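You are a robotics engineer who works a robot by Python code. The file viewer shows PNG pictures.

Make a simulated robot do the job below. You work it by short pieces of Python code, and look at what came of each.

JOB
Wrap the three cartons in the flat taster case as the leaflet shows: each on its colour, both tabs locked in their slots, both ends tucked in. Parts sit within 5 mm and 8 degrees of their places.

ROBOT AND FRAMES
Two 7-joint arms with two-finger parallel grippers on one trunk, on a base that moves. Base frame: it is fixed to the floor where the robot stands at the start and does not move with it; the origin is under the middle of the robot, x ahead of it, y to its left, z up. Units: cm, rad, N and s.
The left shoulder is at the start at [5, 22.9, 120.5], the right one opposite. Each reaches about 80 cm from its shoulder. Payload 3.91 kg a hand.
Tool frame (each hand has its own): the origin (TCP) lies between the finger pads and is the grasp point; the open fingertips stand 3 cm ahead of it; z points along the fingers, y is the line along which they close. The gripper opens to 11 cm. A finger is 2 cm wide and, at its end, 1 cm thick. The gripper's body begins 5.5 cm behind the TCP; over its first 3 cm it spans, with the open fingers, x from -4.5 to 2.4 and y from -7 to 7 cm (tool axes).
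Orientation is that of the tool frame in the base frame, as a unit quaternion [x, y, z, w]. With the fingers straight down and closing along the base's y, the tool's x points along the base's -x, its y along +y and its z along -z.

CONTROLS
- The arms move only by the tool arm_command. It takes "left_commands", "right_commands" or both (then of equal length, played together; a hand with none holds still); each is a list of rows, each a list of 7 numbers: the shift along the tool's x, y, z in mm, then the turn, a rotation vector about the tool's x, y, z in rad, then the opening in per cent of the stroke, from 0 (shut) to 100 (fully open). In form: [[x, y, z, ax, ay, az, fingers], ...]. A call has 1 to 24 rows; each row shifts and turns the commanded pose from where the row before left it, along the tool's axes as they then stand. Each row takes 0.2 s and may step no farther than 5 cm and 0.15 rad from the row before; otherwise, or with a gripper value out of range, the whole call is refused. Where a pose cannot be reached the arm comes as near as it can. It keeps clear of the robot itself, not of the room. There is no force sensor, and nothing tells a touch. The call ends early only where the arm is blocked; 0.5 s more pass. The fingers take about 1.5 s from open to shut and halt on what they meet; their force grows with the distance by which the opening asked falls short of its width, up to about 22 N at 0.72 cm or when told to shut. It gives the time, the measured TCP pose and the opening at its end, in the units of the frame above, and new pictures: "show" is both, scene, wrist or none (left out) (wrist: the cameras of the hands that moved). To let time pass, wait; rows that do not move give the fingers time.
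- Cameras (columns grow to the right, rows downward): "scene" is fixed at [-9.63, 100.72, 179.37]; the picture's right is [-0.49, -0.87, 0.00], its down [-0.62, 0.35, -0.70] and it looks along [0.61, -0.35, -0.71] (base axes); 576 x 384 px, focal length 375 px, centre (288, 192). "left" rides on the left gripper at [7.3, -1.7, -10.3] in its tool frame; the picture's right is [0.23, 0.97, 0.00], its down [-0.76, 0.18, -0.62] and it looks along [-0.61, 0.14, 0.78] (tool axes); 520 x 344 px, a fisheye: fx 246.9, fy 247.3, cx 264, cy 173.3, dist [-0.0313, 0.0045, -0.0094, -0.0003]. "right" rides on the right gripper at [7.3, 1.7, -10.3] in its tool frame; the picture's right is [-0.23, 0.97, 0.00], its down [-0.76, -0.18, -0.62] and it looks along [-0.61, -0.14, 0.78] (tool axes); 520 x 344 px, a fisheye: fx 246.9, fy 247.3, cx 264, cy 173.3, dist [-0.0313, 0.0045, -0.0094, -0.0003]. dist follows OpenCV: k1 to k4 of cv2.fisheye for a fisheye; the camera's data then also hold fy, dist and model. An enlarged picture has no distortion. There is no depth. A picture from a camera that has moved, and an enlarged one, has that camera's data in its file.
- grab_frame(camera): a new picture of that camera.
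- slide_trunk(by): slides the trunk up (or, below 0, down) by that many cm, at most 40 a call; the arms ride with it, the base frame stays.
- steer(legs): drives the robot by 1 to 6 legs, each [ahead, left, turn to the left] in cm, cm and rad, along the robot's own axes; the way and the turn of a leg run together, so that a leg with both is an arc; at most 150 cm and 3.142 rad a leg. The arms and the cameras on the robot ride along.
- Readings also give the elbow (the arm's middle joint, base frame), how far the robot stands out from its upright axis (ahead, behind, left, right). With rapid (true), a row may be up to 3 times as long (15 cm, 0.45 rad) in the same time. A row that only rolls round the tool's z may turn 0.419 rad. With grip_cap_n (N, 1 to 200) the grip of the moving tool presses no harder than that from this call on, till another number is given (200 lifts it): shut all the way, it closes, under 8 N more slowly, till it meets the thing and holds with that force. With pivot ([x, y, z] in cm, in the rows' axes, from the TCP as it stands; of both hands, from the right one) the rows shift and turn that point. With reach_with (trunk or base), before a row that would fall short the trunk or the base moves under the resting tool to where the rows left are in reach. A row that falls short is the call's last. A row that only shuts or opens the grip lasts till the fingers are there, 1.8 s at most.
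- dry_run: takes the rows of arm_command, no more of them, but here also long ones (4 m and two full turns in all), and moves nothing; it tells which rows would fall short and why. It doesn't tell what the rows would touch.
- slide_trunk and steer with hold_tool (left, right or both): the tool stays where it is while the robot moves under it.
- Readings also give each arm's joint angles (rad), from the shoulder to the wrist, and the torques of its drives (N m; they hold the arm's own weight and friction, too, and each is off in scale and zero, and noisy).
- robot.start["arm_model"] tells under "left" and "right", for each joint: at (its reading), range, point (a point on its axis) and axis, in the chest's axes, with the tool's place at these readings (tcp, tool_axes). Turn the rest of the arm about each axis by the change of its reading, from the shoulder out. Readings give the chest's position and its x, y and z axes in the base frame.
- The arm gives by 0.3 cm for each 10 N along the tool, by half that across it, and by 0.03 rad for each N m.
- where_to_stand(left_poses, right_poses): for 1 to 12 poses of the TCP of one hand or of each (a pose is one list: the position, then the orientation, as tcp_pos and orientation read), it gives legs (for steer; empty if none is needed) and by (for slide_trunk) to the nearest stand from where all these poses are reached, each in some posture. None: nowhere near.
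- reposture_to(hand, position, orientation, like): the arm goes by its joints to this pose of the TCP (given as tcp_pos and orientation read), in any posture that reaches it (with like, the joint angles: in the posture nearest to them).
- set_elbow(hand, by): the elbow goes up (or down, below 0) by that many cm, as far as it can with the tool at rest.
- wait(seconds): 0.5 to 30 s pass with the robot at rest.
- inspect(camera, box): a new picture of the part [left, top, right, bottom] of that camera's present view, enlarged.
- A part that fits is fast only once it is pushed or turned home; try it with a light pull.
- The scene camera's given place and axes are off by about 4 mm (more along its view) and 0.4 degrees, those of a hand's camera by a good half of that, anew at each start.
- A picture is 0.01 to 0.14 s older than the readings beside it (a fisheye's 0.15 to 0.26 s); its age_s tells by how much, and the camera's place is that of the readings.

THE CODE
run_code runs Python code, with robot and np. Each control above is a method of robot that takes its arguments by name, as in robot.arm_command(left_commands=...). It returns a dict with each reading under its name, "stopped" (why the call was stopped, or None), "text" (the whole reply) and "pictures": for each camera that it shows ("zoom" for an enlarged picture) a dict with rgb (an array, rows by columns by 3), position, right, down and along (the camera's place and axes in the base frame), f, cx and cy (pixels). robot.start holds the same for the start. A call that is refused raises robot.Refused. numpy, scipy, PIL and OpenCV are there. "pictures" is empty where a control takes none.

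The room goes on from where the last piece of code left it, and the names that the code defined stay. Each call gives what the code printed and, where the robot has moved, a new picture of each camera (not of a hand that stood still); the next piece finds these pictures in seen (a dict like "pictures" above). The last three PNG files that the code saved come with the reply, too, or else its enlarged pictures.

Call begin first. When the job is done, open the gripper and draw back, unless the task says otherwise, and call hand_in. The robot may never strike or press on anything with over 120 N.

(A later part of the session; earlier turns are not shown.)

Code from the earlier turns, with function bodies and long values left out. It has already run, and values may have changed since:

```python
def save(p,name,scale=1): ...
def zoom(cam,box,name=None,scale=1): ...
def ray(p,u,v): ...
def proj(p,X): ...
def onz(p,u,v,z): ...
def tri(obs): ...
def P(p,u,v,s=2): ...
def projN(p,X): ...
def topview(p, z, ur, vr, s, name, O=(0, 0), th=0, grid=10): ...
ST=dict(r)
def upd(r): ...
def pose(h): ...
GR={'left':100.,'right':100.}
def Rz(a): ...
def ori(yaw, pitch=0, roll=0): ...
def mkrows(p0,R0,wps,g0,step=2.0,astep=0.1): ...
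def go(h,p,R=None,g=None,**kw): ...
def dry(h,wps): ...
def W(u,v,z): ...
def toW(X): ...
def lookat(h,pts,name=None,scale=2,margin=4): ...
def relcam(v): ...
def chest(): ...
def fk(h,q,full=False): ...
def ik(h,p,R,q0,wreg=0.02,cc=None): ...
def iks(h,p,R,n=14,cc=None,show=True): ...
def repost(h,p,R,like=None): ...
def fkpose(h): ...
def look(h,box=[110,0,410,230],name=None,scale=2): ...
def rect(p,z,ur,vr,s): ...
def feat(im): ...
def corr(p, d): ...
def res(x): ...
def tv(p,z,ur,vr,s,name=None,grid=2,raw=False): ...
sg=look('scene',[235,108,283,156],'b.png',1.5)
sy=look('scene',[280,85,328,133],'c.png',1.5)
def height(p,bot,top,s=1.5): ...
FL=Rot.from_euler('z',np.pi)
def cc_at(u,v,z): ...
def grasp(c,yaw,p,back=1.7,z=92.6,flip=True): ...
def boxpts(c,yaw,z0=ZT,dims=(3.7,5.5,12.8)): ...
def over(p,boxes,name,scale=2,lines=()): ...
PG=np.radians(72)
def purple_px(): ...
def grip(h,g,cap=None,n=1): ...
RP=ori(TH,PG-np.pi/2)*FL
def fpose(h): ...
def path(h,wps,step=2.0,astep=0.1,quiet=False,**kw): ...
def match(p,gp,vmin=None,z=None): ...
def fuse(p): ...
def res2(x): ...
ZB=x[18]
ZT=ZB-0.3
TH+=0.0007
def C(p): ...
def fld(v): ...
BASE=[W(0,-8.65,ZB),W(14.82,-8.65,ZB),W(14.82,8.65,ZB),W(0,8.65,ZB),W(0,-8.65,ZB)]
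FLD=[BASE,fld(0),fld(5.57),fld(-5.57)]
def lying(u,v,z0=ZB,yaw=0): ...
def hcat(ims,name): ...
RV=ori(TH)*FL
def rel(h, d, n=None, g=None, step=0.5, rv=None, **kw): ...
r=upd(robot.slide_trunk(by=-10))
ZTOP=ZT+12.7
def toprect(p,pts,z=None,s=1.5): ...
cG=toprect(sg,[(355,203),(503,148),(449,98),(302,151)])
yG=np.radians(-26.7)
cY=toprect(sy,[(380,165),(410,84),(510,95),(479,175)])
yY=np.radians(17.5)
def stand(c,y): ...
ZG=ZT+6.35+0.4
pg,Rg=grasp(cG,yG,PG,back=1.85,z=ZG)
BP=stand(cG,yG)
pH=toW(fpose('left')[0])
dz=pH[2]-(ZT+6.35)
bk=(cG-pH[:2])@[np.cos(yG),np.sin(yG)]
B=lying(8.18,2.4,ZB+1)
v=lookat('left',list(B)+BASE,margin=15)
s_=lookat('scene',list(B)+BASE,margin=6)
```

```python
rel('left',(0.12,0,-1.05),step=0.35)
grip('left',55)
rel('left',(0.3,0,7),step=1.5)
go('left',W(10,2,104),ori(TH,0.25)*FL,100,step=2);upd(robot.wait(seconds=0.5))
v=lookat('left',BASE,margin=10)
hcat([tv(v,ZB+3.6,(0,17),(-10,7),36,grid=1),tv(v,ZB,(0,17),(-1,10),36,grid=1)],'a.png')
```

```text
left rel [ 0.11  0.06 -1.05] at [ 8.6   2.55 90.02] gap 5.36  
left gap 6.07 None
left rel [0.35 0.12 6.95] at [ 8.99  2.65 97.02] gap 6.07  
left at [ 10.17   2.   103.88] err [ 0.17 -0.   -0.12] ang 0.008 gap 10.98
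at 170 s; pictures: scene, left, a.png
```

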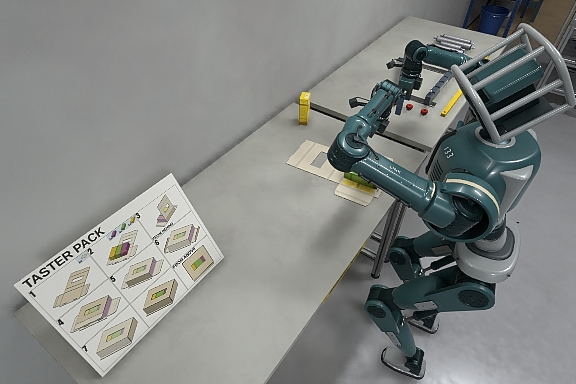

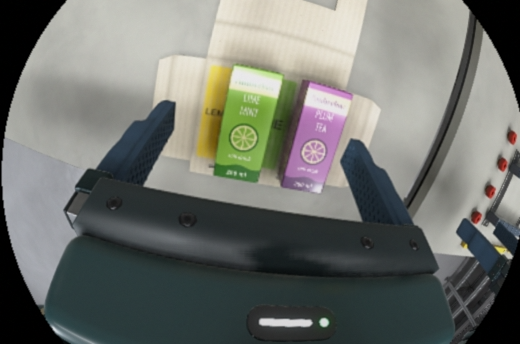

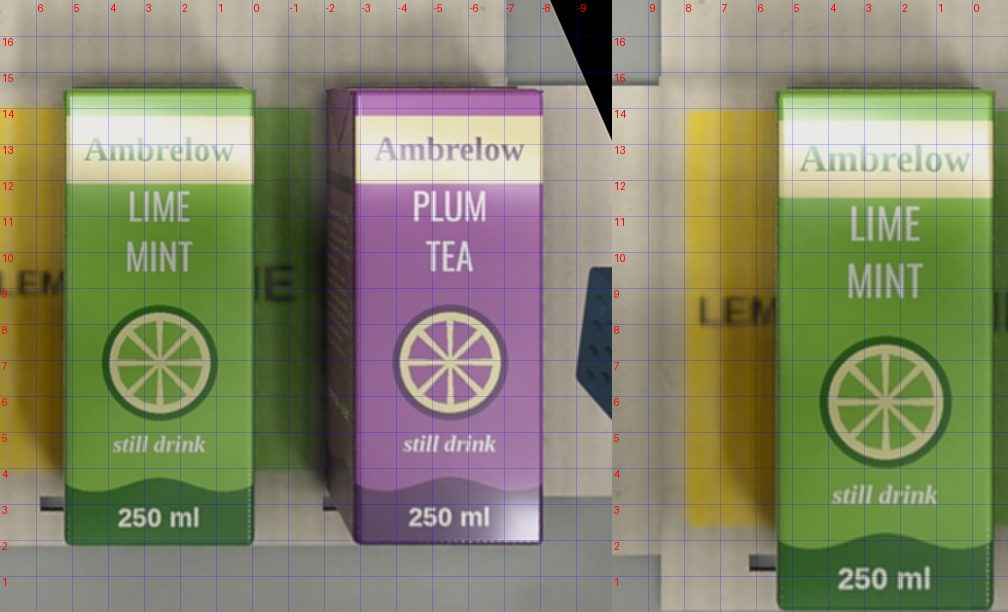

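```python
RL=ori(TH-np.pi/2)
go('left',W(8.18,8,98),RL,62,step=2);print(ST['left_joint angles'])
go('left',W(8.18,7.2,ZB+4.0),RL,step=1.5)
go('left',W(8.18,4.3,ZB+4.0),RL,step=0.35)
upd(robot.wait(seconds=0.5))
v=lookat('left',BASE,margin=10);over(v,[lying(8.18,0.55),lying(8.18,-5.57)],'b.png',2,FLD)
hcat([tv(v,ZB+3.6,(0,17),(-10,7),36,grid=1),tv(v,ZB,(0,17),(-1,10),36,grid=1)],'a.png')
```

```text
left at [ 7.88  8.   98.12] err [-0.3  -0.    0.12] ang 0.006 gap 6.81
[1.836, 0.367, -1.637, 1.932, 1.812, -1.515, -0.017]
left at [ 8.4   7.13 90.29] err [ 0.22 -0.07 -0.09] ang 0.007 gap 6.81
left at [ 8.3   4.4  90.44] err [0.12 0.1  0.06] ang 0.010 gap 6.81
at 178 s; pictures: scene, left, b.png, a.png
```

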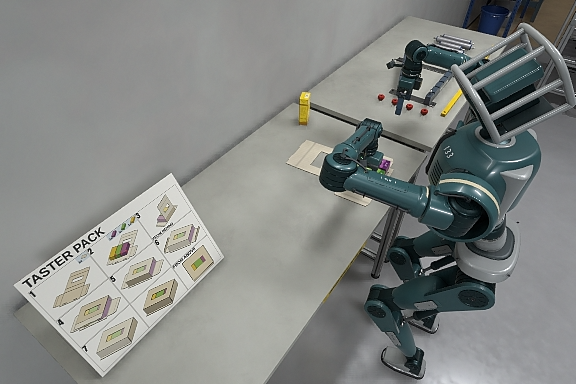

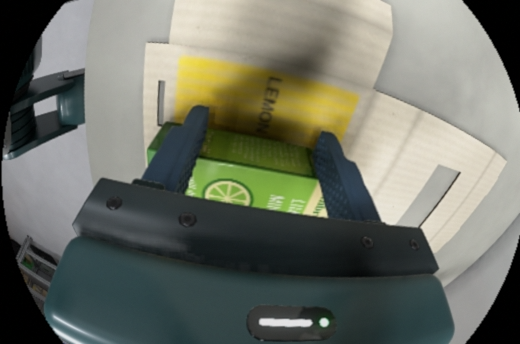

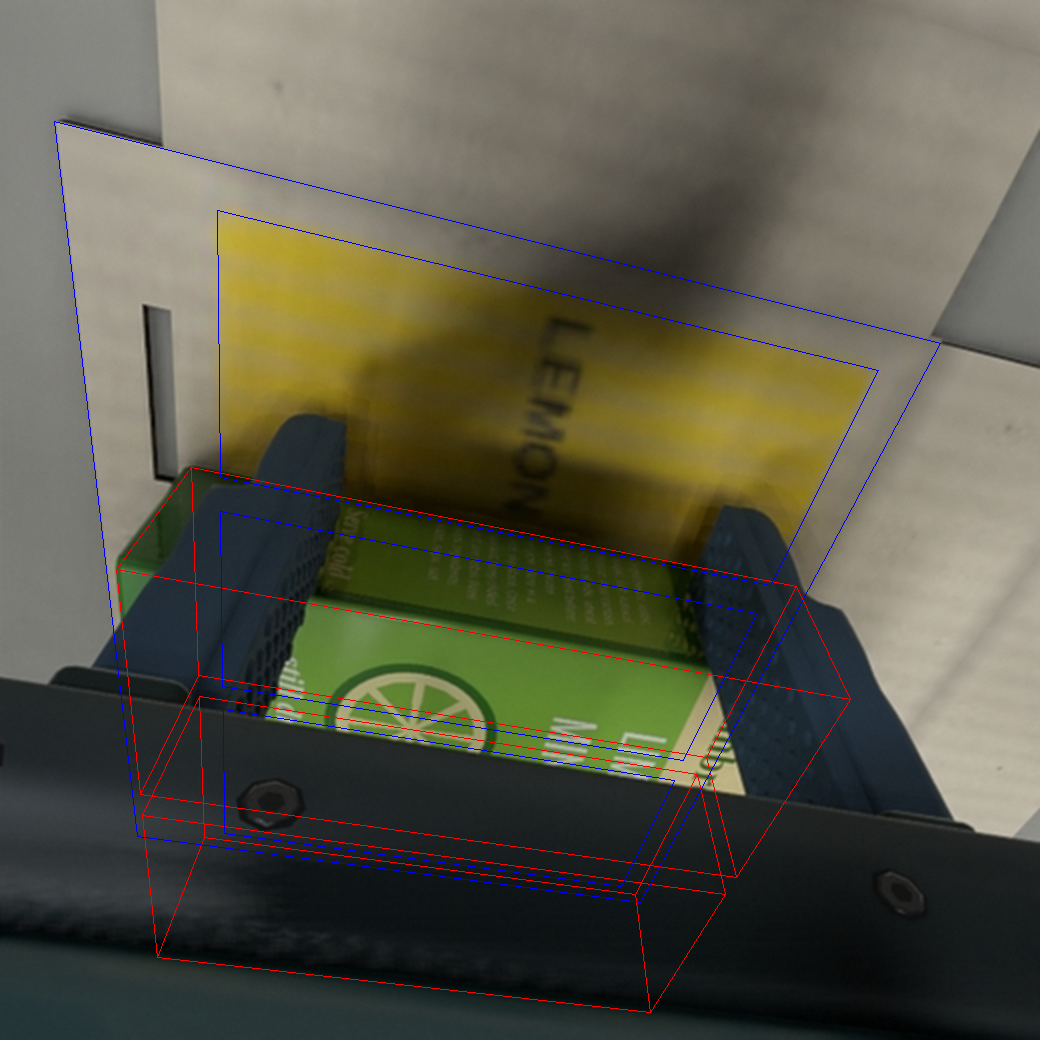

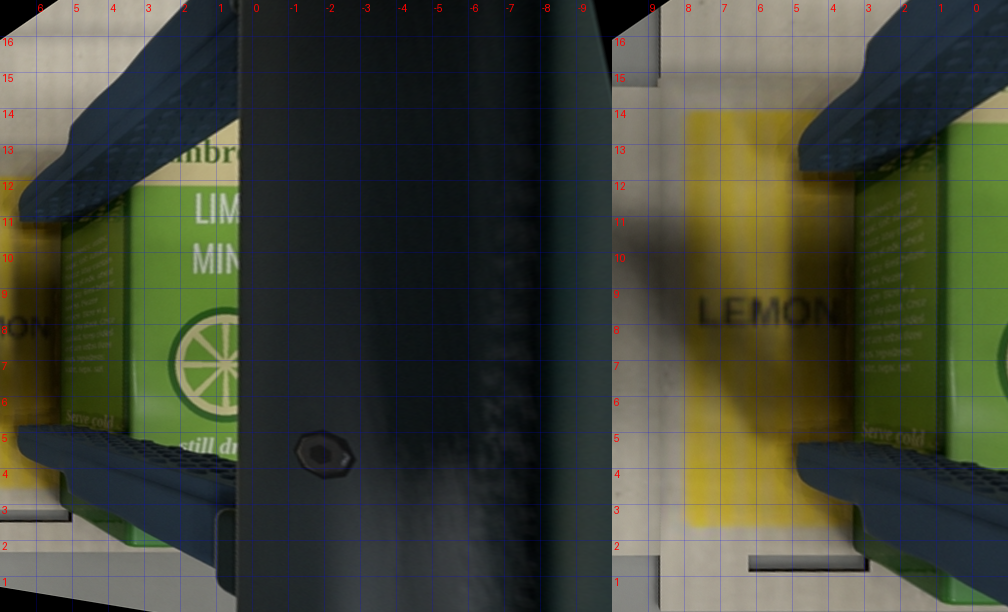

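```python
rel('left',(0,-0.7,0),step=0.2)
rel('left',(0,1.2,0),step=0.6)
go('left',W(8.18,6,99),RL,100,step=2);upd(robot.wait(seconds=0.5))
v=lookat('left',BASE,margin=10)
hcat([tv(v,ZB+3.6,(0,17),(-10,7),36,grid=1),tv(v,ZB,(0,17),(-1,10),36,grid=1)],'a.png')
ZG=ZT+6.35+0.4
pg,Rg=grasp(cY,yY,PG,back=1.85,z=ZG)
print(ST['right_joint angles'],toW(pose('right')[0]))
dry('right',[(W(26,-22,106),Rg),(pg-Rg.apply([0,0,8]),Rg),(pg,Rg),(pg+[0,0,8],Rg),(W(24,-5,104),ori(TH+0.2,0.7)*FL),(W(8.6,8,98),RP),(W(8.6,8,90),RP)])
```

```text
left rel [-0.16 -0.56 -0.02] at [ 8.15  3.82 90.41] gap 6.81  
left rel [0.18 1.22 0.1 ] at [ 8.33  5.03 90.51] gap 6.81  
left at [ 7.86  6.08 99.  ] err [-0.32  0.08 -0.  ] ang 0.008 gap 10.97
[1.733, 1.347, -1.306, 2.103, 1.833, -1.916, -2.332] [  6.16 -28.05 103.81]
right hand would fall short: row 8, 9 (row 8: the arm would meet the other arm; short by 10.3 cm and 0.489 rad; no clear posture reaches the last pose from here; it does with the base 0.0 cm ahead and 10.0 to the left; it does with the tool turned by [0.436, 0.244, -0.157] rad about the base axes; with reach_with the robot looks for a place from which the rows are in reach)
at 182 s; pictures: scene, left, a.png
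```

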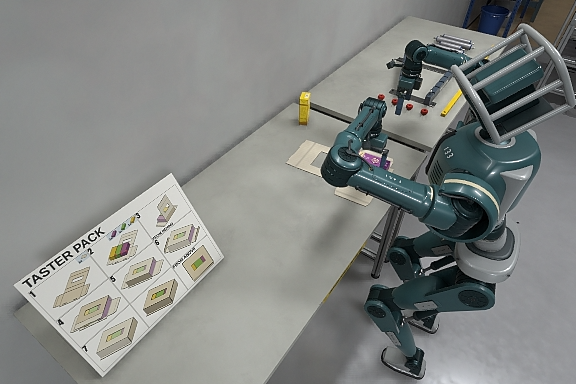

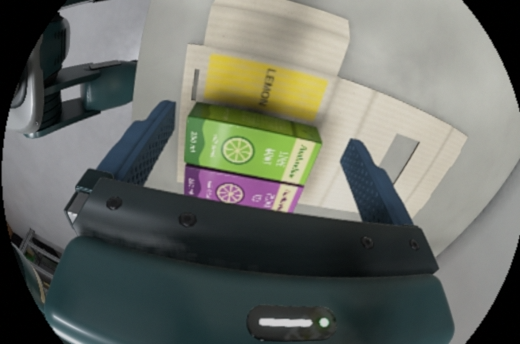

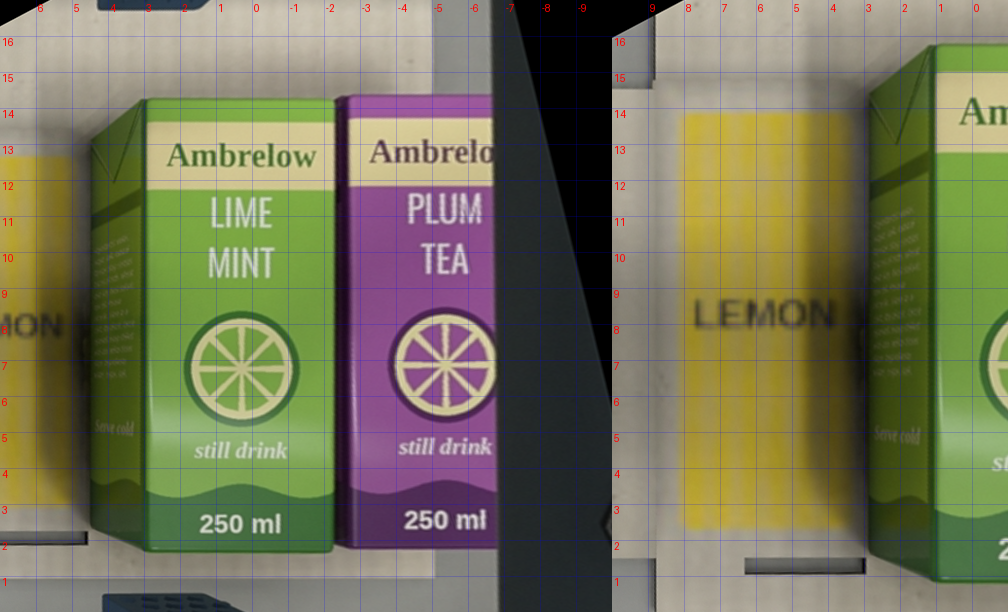

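```python
path('left',[(W(6,20,106),RL),(W(-8,46,106),ori(TH-0.8))],step=3)
dry('right',[(W(26,-22,106),Rg),(pg-Rg.apply([0,0,8]),Rg),(pg,Rg),(pg+[0,0,8],Rg),(W(24,-5,104),ori(TH+0.2,0.7)*FL),(W(8.6,8,98),RP),(W(8.6,8,90),RP)])
go('right',W(26,-22,106),Rg,step=2.5);print(ST['right_joint angles'],toW(ST['right_elbow']))
go('right',pg-Rg.apply([0,0,7]),Rg,step=1.5);print(ST['right_joint angles'],toW(ST['right_elbow']))
upd(robot.wait(seconds=1.5))
BP=stand(cY,yY)
v=lookat('right',BP,margin=25);over(v,[BP],'a.png',1.5)
s_=lookat('scene',BP,margin=20);over(s_,[BP],'b.png',1.5)
```

```text
left at [ -7.8   46.03 105.57] err [ 0.2   0.03 -0.43] ang 0.005 gap 10.97
every row is in reach
right at [ 25.97 -22.3  105.85] err [-0.03 -0.3  -0.15] ang 0.003 gap 11.01
[1.222, 1.328, -1.196, 2.103, 0.675, -0.595, -2.241] [-14.1  -46.88 109.74]
right at [ 36.14 -22.31  94.87] err [ 0.03  0.09 -0.13] ang 0.004 gap 11.01
[1.066, 1.011, -1.244, 1.621, 0.431, -0.349, -2.21] [ -7.09 -42.4  104.05]
at 195 s; pictures: scene, right, left, a.png, b.png
```

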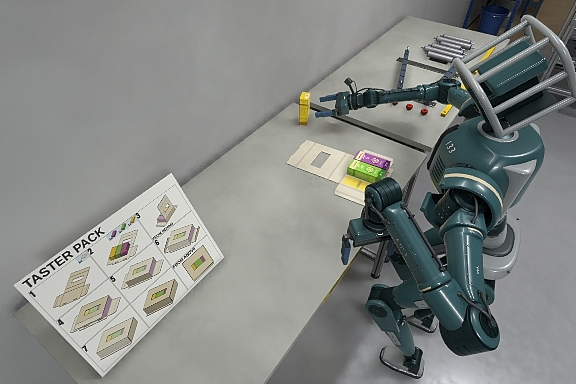

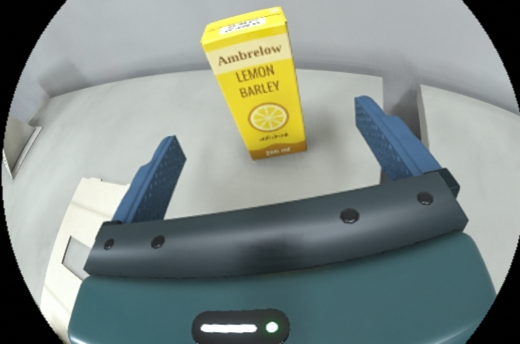

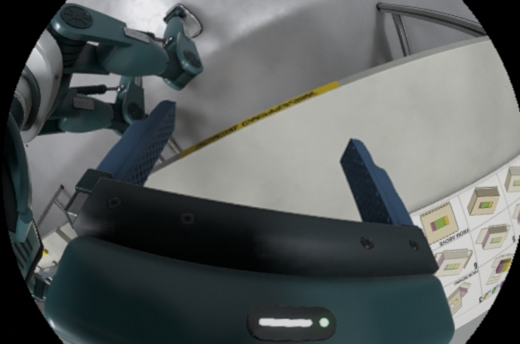

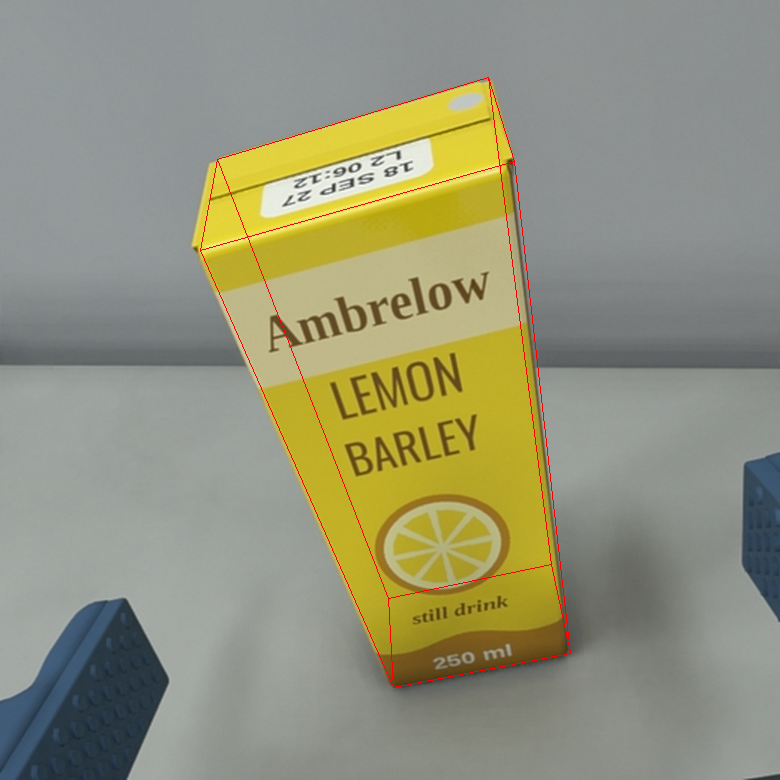

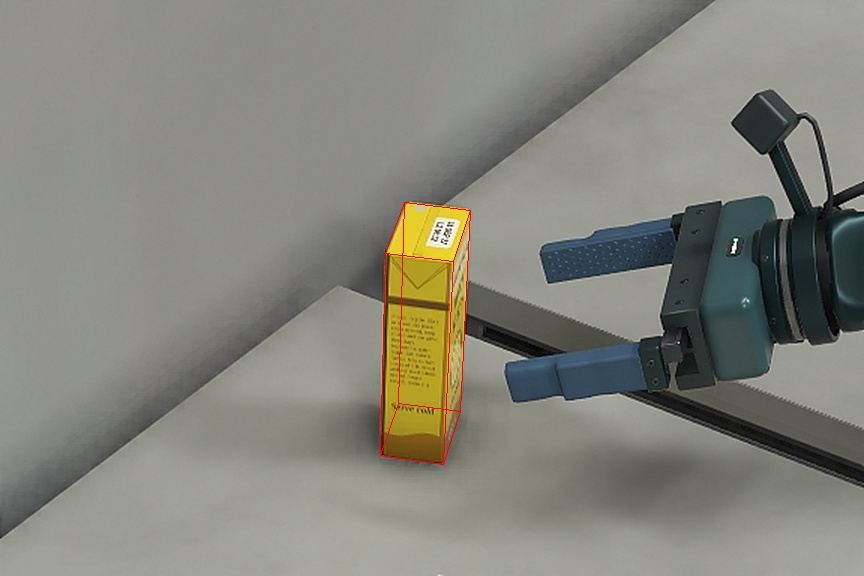

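```python
go('right',pg,Rg,step=1.2)
grip('right',0,16,3)
pH=toW(fpose('right')[0]);dz=pH[2]-(ZT+6.35);bk=(cY-pH[:2])@[np.cos(yY),np.sin(yY)];print(dz,bk)
path('right',[(pg+[0,0,8],Rg),(W(24,-5,104),ori(TH+0.2,0.7)*FL),(W(8.18+dz,7.9,98),RP),(W(8.18+dz,7.9,ZB+1.8+bk+1),RP)],step=2,astep=0.08)
upd(robot.wait(seconds=0.5));print(ST['right_joint angles'],toW(ST['right_elbow']))
B=lying(8.18,7.9,ZB+1)
v=lookat('right',list(B)+BASE,margin=15);over(v,[B],'a.png',2,FLD)
s_=lookat('scene',list(B)+BASE,margin=6);over(s_,[B],'b.png',2,FLD)
```

```text
right at [ 42.54 -20.32  92.95] err [0.08 0.07 0.12] ang 0.005 gap 11.01
right gap 5.36 None
0.45061812323251615 1.7831844315991094
right at [ 8.43  7.92 90.9 ] err [-0.2   0.02 -0.06] ang 0.005 gap 5.36
[1.403, 0.199, -1.499, 1.604, 1.712, -1.662, -1.723] [  7.16 -21.48 108.13]
at 207 s; pictures: scene, right, a.png, b.png
```

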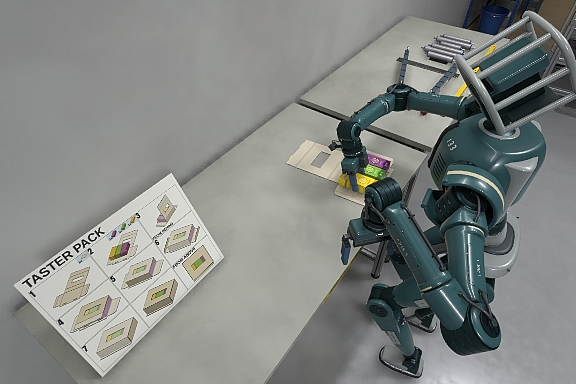

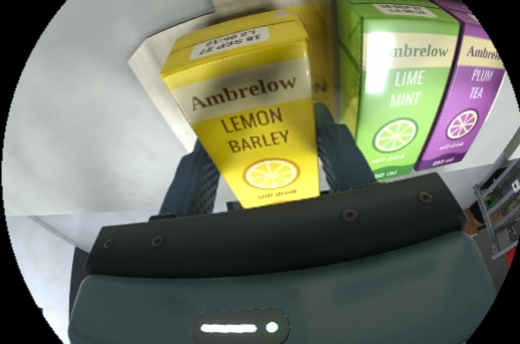

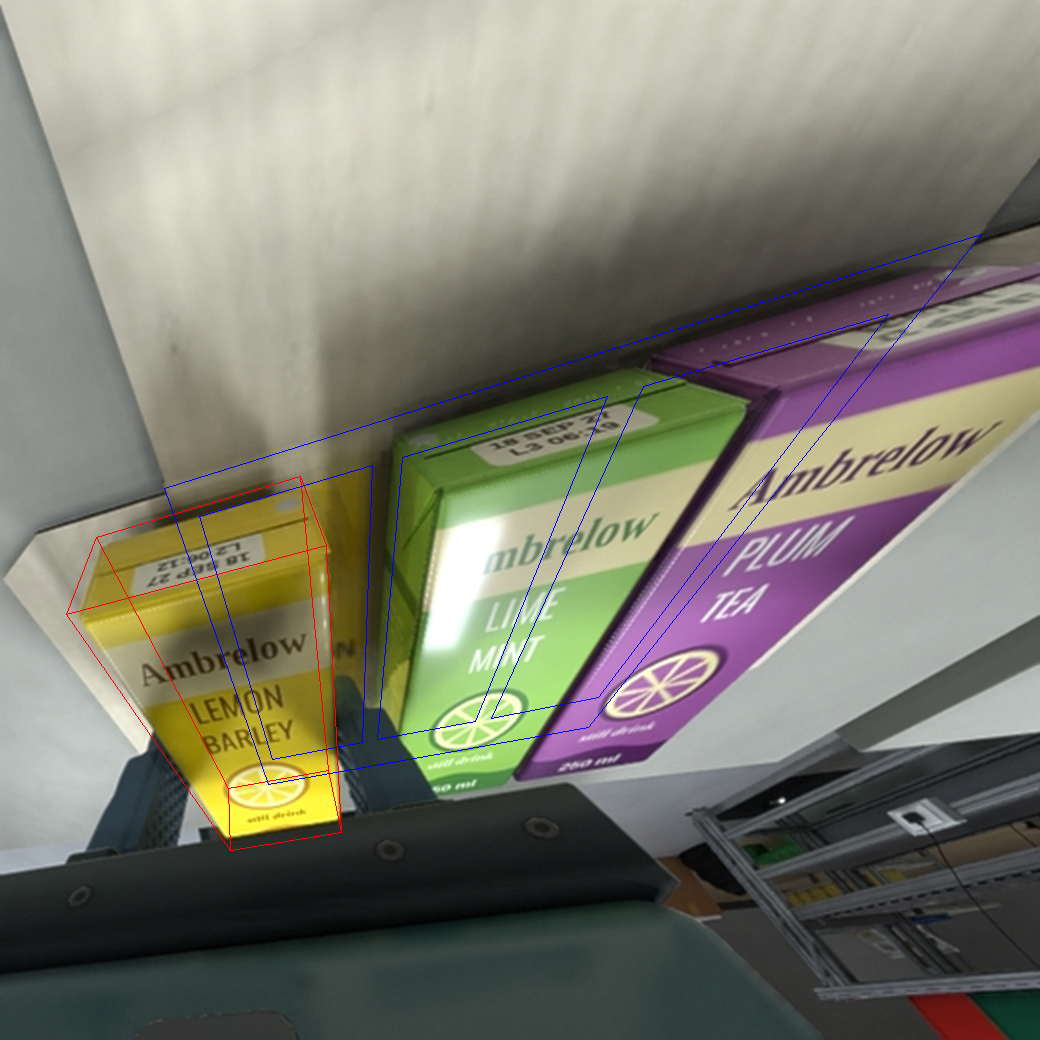

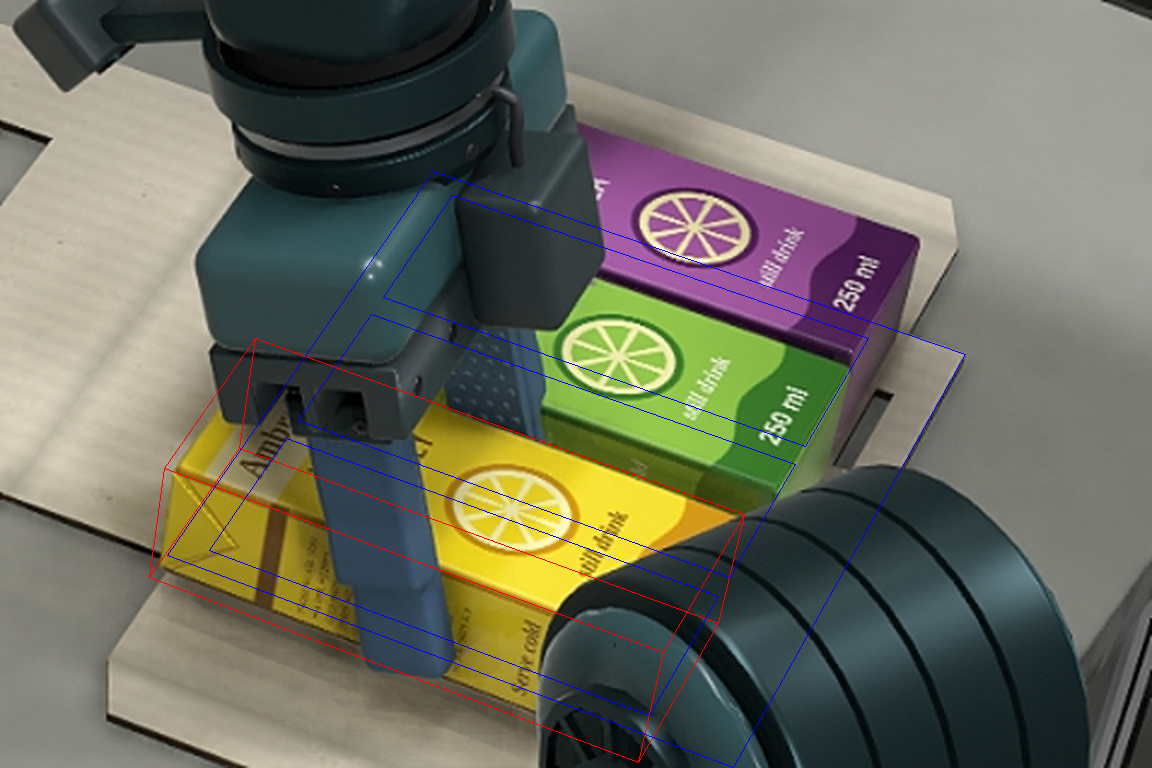

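```python
rel('right',(0.22,0,-0.95),step=0.35)
grip('right',55)
rel('right',(0.3,0,7),step=1.5)
go('right',W(10,2,104),ori(TH,0.25)*FL,100,step=2);upd(robot.wait(seconds=0.5))
v=lookat('right',BASE+[W(8,13,ZB)],margin=10)
tv(v,ZB+3.6,(0,17),(-10,12),40,'a.png',grid=1)
```

```text
right rel [ 0.3  -0.16 -0.94] at [ 8.74  7.76 90.01] gap 5.36  
right gap 6.09 None
right rel [0.37 0.07 7.11] at [ 9.1   7.85 97.14] gap 6.09  
right at [  9.99   1.98 104.05] err [-0.01 -0.02  0.05] ang 0.004 gap 10.97
at 212 s; pictures: scene, right, a.png
```

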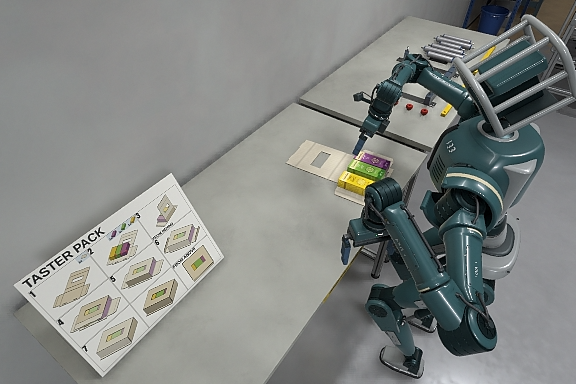

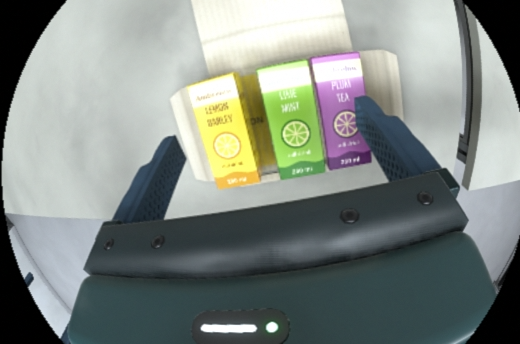

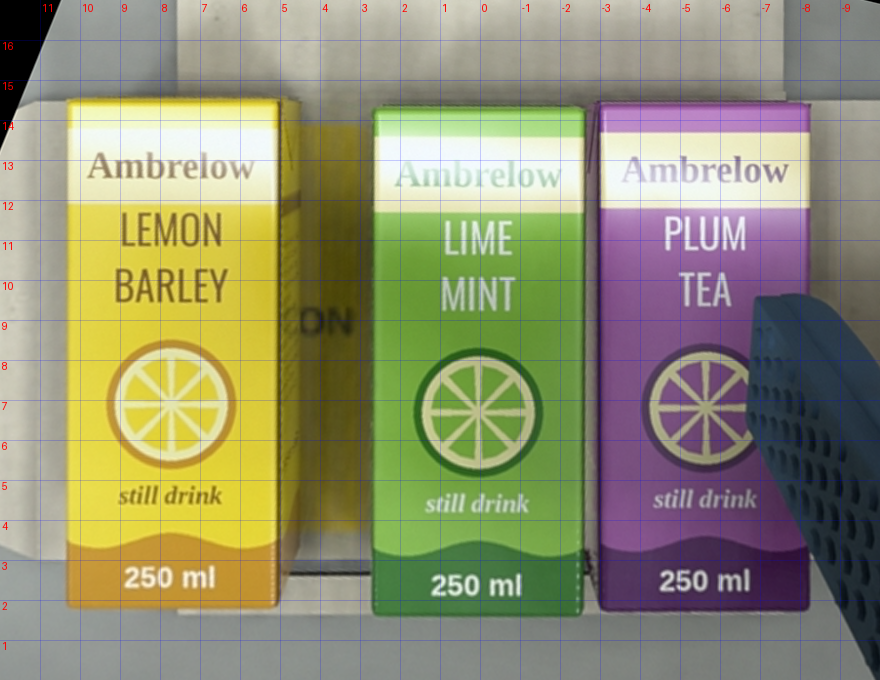

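```python
go('right',W(8,-24,108),ori(TH)*FL,step=3)
path('left',[(W(6,24,104),RL),(W(8.18,13,98),RL,62)],step=3)
go('left',W(8.18,12.4,ZB+4.0),RL,step=1.5)
go('left',W(8.18,9.6,ZB+4.0),RL,step=0.35)
upd(robot.wait(seconds=0.5))
v=lookat('left',BASE+[W(8,13,ZB)],margin=10)
hcat([tv(v,ZB+3.6,(0,17),(2,12),36,grid=1),tv(v,ZB,(-1,17),(4,16),36,grid=1)],'a.png')
```

```text
right at [  7.91 -23.89 108.09] err [-0.09  0.11  0.09] ang 0.009 gap 10.97
left at [ 8.52 12.96 98.32] err [ 0.34 -0.04  0.32] ang 0.006 gap 6.85
left at [ 7.85 12.09 90.34] err [-0.33 -0.31 -0.04] ang 0.006 gap 6.85
left at [ 8.17  9.75 90.47] err [-0.01  0.15  0.09] ang 0.004 gap 6.87
at 222 s; pictures: scene, right, left, a.png
```

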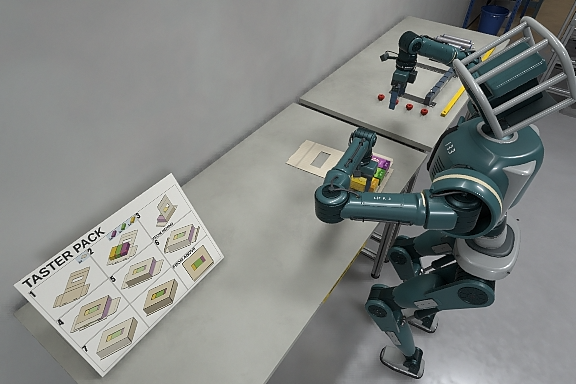

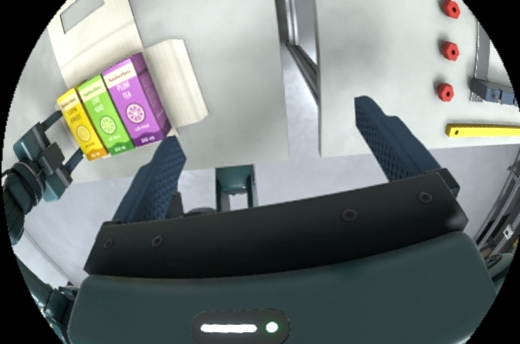

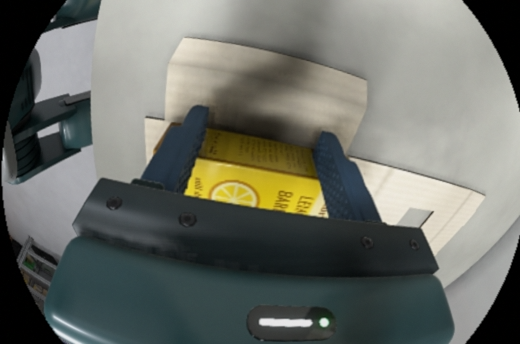

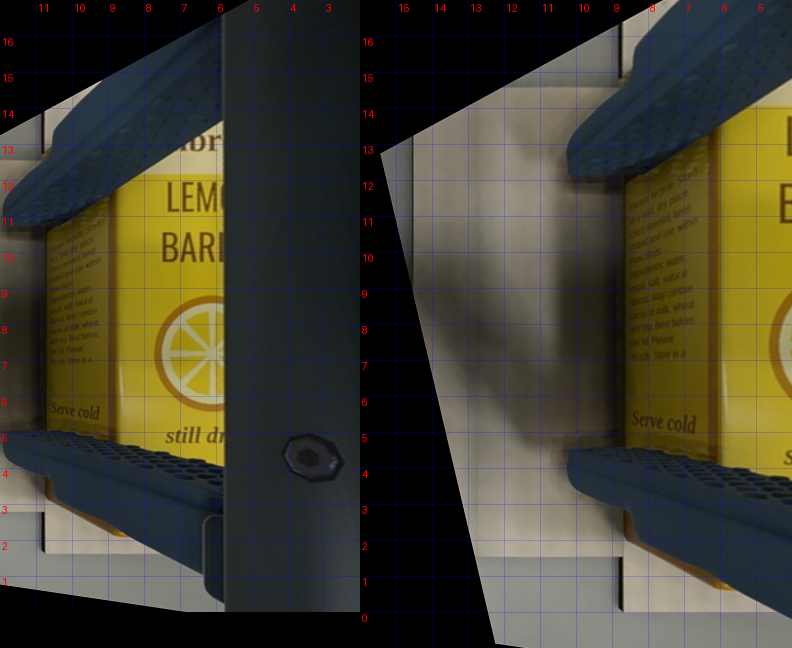

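```python
rel('left',(-0.28,-0.58,0),step=0.2)
rel('left',(0,1.2,0),step=0.6)
go('left',W(8.18,10,99),RL,100,step=2)
go('left',W(8.18,30,104),RL,100,step=3)
go('right',W(10,3,104),ori(TH,0.25)*FL,100,step=3);upd(robot.wait(seconds=0.5))
v=lookat('right',BASE+[W(8,13,ZB)],margin=10)
hcat([tv(v,ZB+3.6,(0,17),(-10,10),36,grid=1),tv(v,ZB,(0,17),(7,16),36,grid=1)],'a.png')
```

```text
left rel [-0.12 -0.48  0.01] at [ 8.04  9.25 90.46] gap 6.86  
left rel [ 0.07  1.1  -0.01] at [ 8.12 10.35 90.45] gap 6.86  
left at [ 8.1  10.07 99.25] err [-0.08  0.07  0.25] ang 0.004 gap 10.95
left at [  8.26  30.02 103.76] err [ 0.08  0.02 -0.24] ang 0.003 gap 10.95
right at [ 10.16   2.88 103.78] err [ 0.16 -0.12 -0.22] ang 0.006 gap 10.97
at 230 s; pictures: scene, right, left, a.png
```

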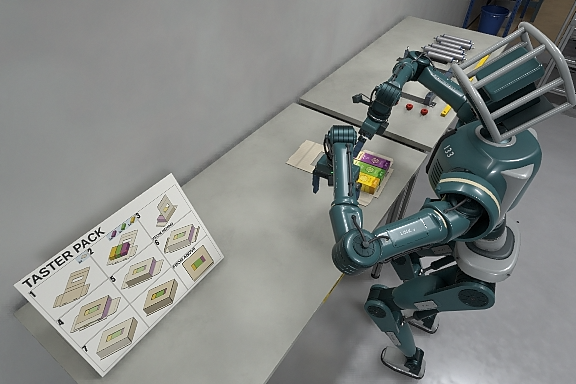

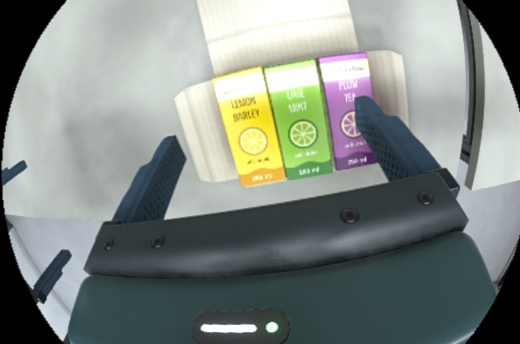

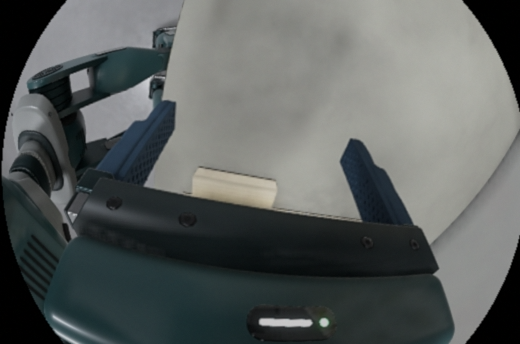

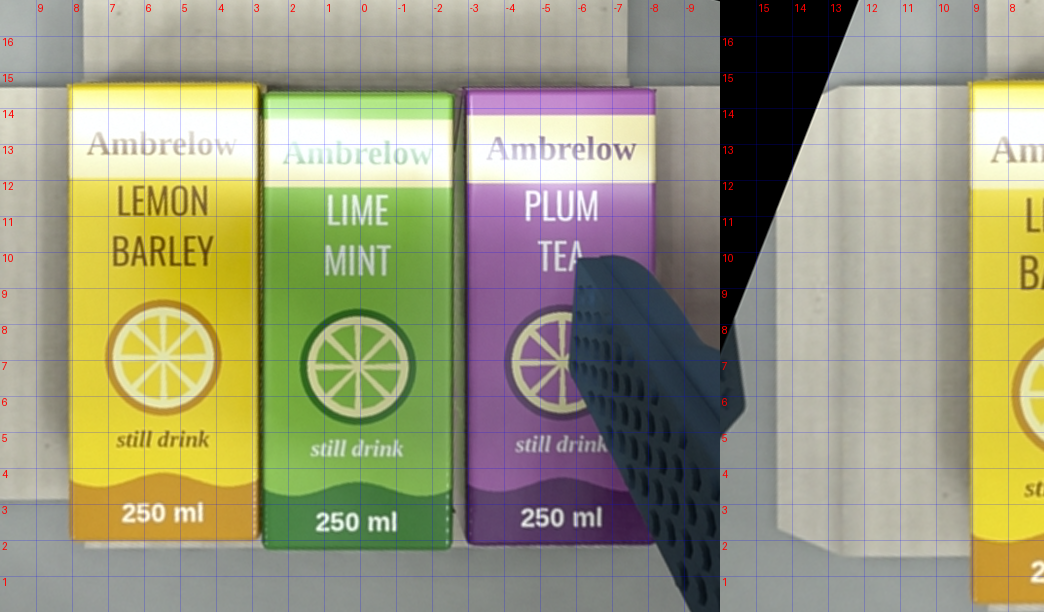

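```python
go('right',W(30,-2,103),ori(TH,0.35)*FL,100,step=3);upd(robot.wait(seconds=0.5))
LID=[W(18,-9,ZB),W(38,-9,ZB),W(38,9,ZB),W(18,9,ZB)]
v=lookat('right',LID,margin=10);vlid=v
tv(v,ZB,(17,39),(-11,11),44,'a.png',grid=1)
zoom('left',[120,80,200,160],'b.png',1.3)
zoom('left',[320,125,400,205],'c.png',1.3)
```

```text
right at [ 29.99  -2.02 103.22] err [-0.01 -0.02  0.22] ang 0.005 gap 10.97
at 233 s; pictures: scene, right, a.png, b.png, c.png
```

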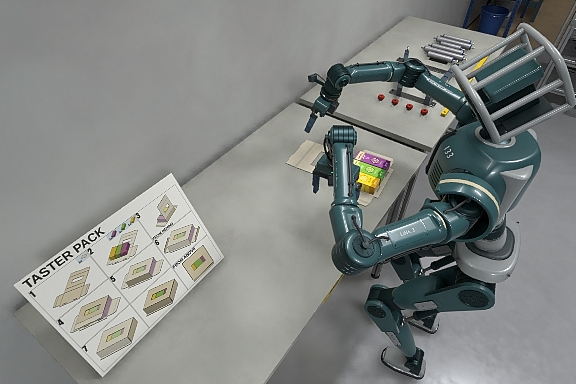

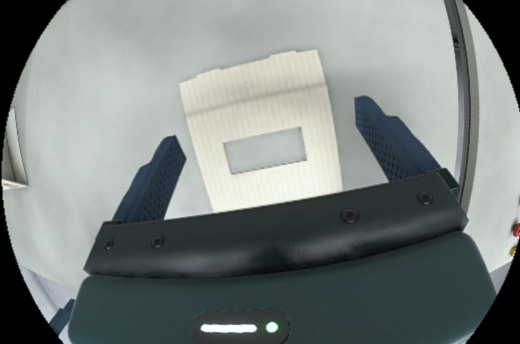

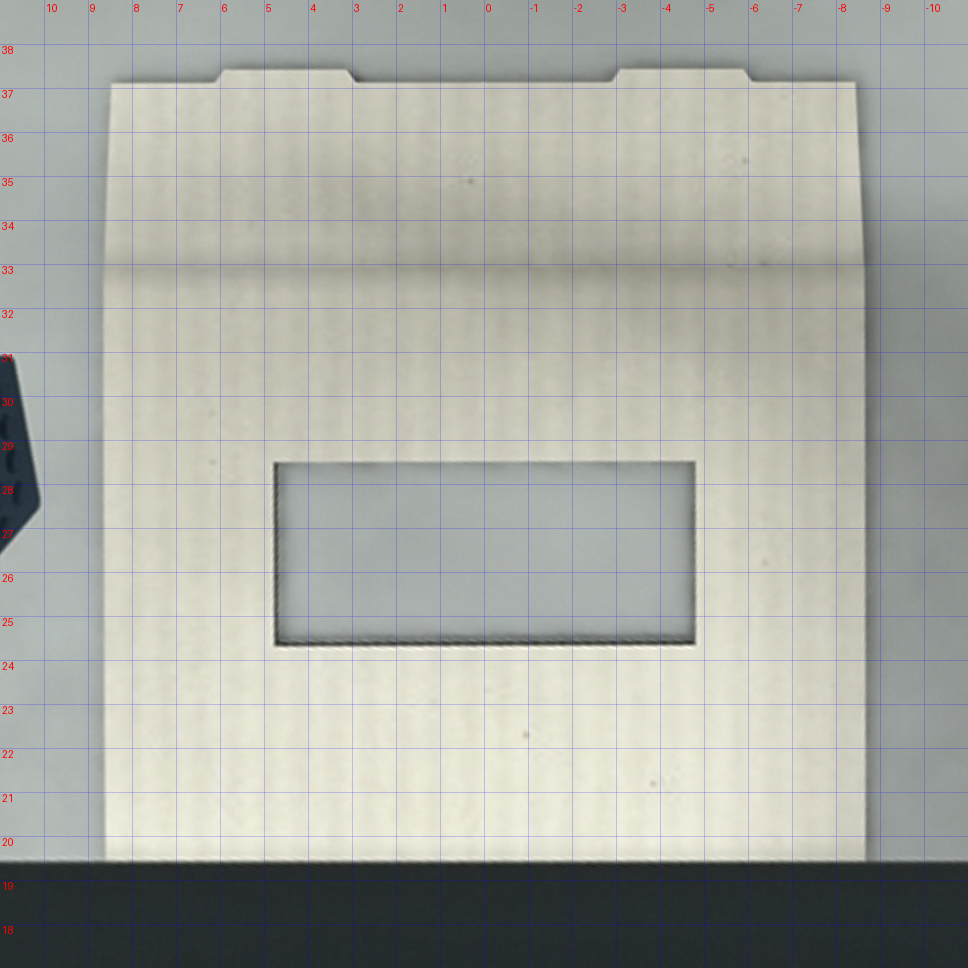

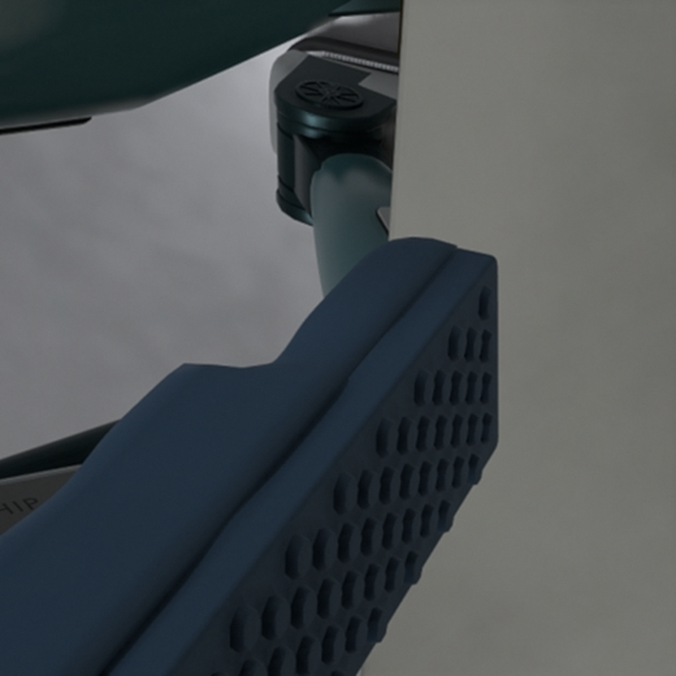

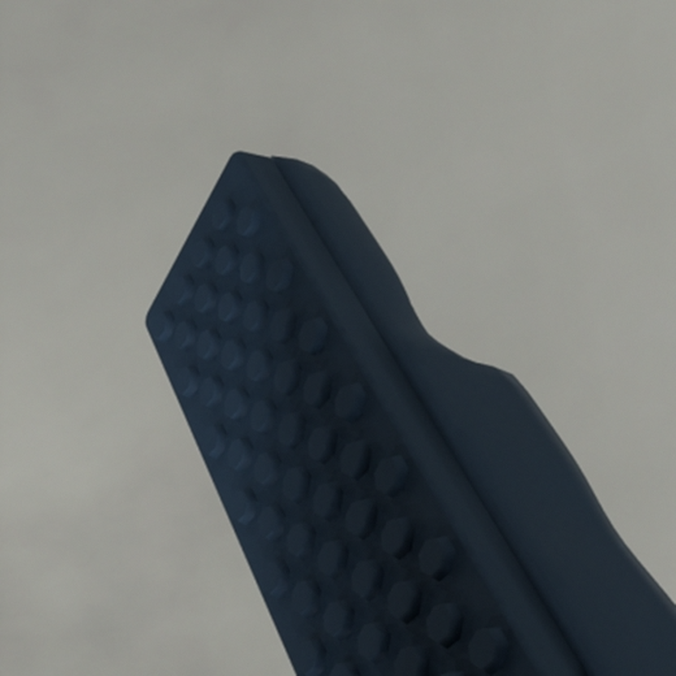

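```python
path('left',[(W(0,40,106),ori(TH-1.2)),(W(-16,54,102),ori(TH-0.8))],step=3)
UA=14.82;ZH=ZB-0.15
def lidpose(a,r=26.4-14.82,v=-6.7,h=3.0-0.15):
    # lid turned by a about crease A; TCP h above the board's mid plane
    return W(UA+r*np.cos(a)-h*np.sin(a),v,ZH+r*np.sin(a)+h*np.cos(a)),ori(TH,a)*FL
go('right',W(26.4,-6.7,92),ori(TH)*FL,55,step=2);print(ST['right_joint angles'])
dry('right',[lidpose(a) for a in np.radians(np.arange(0,101,10))])
def jac(h):
    c,Cm=chest();P_,R_,pts,axs=fk(h,ST[h+'_joint angles'],True)
    Rw=Rz(-TH).as_matrix()@Cm
    return Rw@np.cross(axs,P_-pts).T
def force(h,t0):
    d=np.array(ST[h+'_joint torques'])-t0
    return np.linalg.lstsq(jac(h).T/100,-d,rcond=None)[0]
upd(robot.wait(seconds=0.5))
v=lookat('right',[W(22,-12,ZB),W(31,-12,ZB),W(31,-1,ZB),W(22,-1,ZB)],'a.png',1.6,margin=10)
```

```text
left at [-15.91  53.93 101.83] err [ 0.09 -0.07 -0.17] ang 0.005 gap 10.95
right at [26.29 -6.64 91.95] err [-0.11  0.06 -0.05] ang 0.002 gap 6.09
[1.585, 0.435, -1.578, 1.314, 1.583, -1.574, -2.258]
every row is in reach
at 238 s; pictures: scene, right, left, a.png
```

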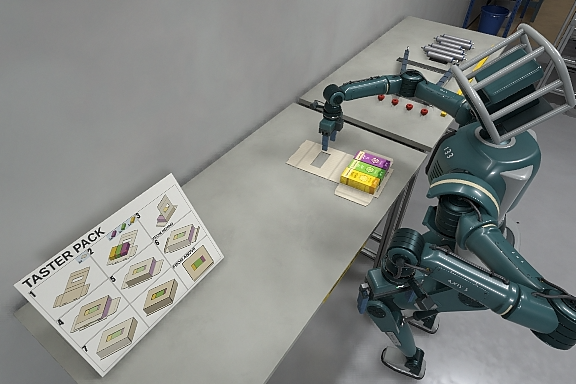

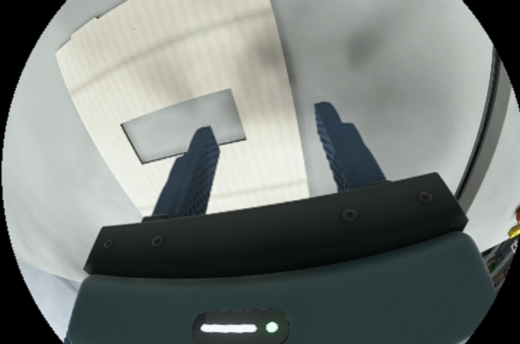

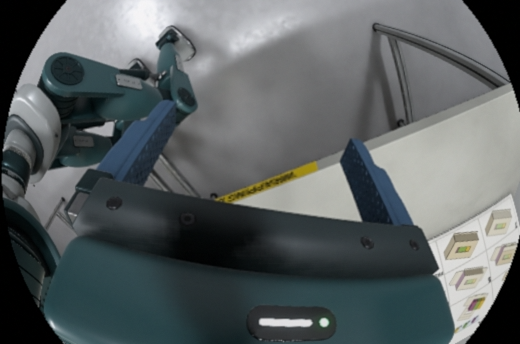

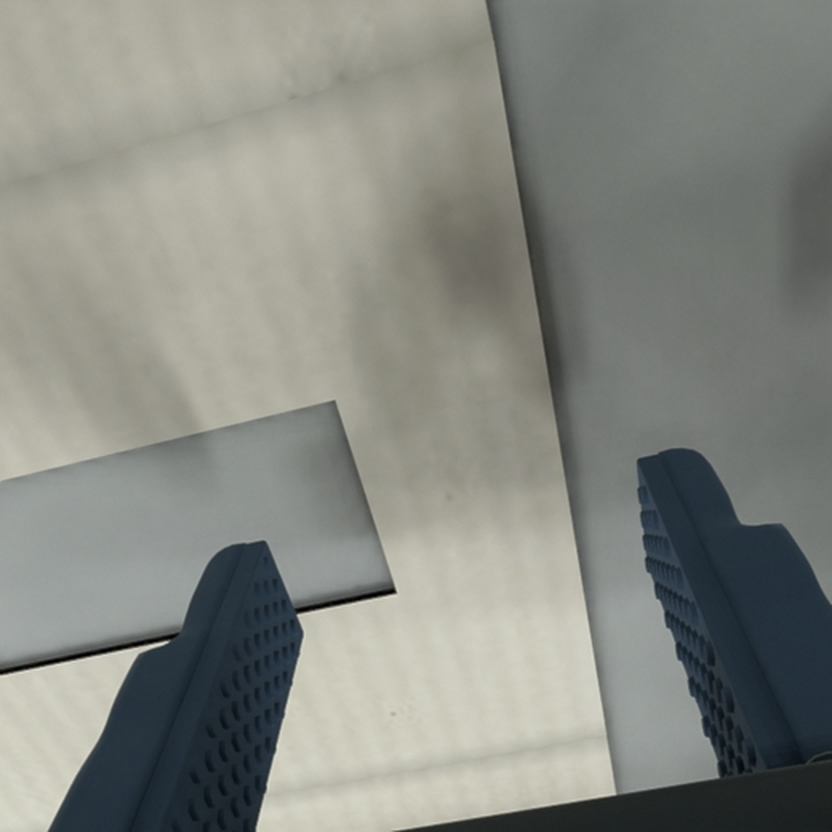

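```python
go('right',W(26.4,-6.7,90.0),ori(TH)*FL,48,step=0.7)
def probe(h,d,n,fmax=5,axis=2,sign=1):
    t0=None;p0=None
    for i in range(n):
        p,R=fpose(h);dw=W(*d)-W(0,0,0);t=R.inv().apply(dw)*10
        r=upd(robot.arm_command(**{h+'_commands':[[*map(float,t),0,0,0,GR[h]]]}))
        if i==1 or t0 is None: t0=np.array(ST[h+'_joint torques'])
        F=force(h,t0);print(i,toW(fpose(h)[0]),'fk',toW(fkpose(h)[0]),'F',F,r['stopped'] or '')
        if sign*F[axis]>fmax or r['stopped']: break
probe('right',(0,0,-0.1),13)
```

```text
right at [26.49 -6.77 89.88] err [ 0.09 -0.07 -0.12] ang 0.002 gap 5.25
0 [26.39 -6.78 89.76] fk [26.4  -6.81 89.77] F [0. 0. 0.] 
1 [26.41 -6.82 89.56] fk [26.41 -6.85 89.62] F [0. 0. 0.] 
2 [26.51 -6.72 89.51] fk [26.46 -6.8  89.49] F [ 0.27 -0.02 -0.27] 
3 [26.51 -6.72 89.51] fk [26.46 -6.8  89.49] F [ 1.26  0.78 -1.19] 
4 [26.46 -6.86 89.39] fk [26.4  -6.84 89.39] F [ 1.72  1.15 -0.78] 
5 [26.37 -6.81 89.27] fk [26.39 -6.82 89.29] F [0.09 0.19 0.17] 
6 [26.49 -6.82 89.12] fk [26.47 -6.85 89.08] F [ 0.6   0.23 -0.53] 
7 [26.5  -6.81 88.99] fk [26.48 -6.86 88.98] F [ 0.87  0.56 -0.81] 
8 [26.48 -6.79 88.99] fk [26.46 -6.81 88.99] F [2.39 1.36 1.18] 
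9 [26.43 -6.82 88.96] fk [26.42 -6.76 88.92] F [-0.34  1.09  3.68] 
10 [26.46 -6.84 89.03] fk [26.5  -6.79 89.05] F [3.82 1.74 2.64] 
11 [26.44 -6.83 89.  ] fk [26.45 -6.77 88.99] F [-0.24 -0.69  7.91]
at 245 s; pictures: scene, right
```

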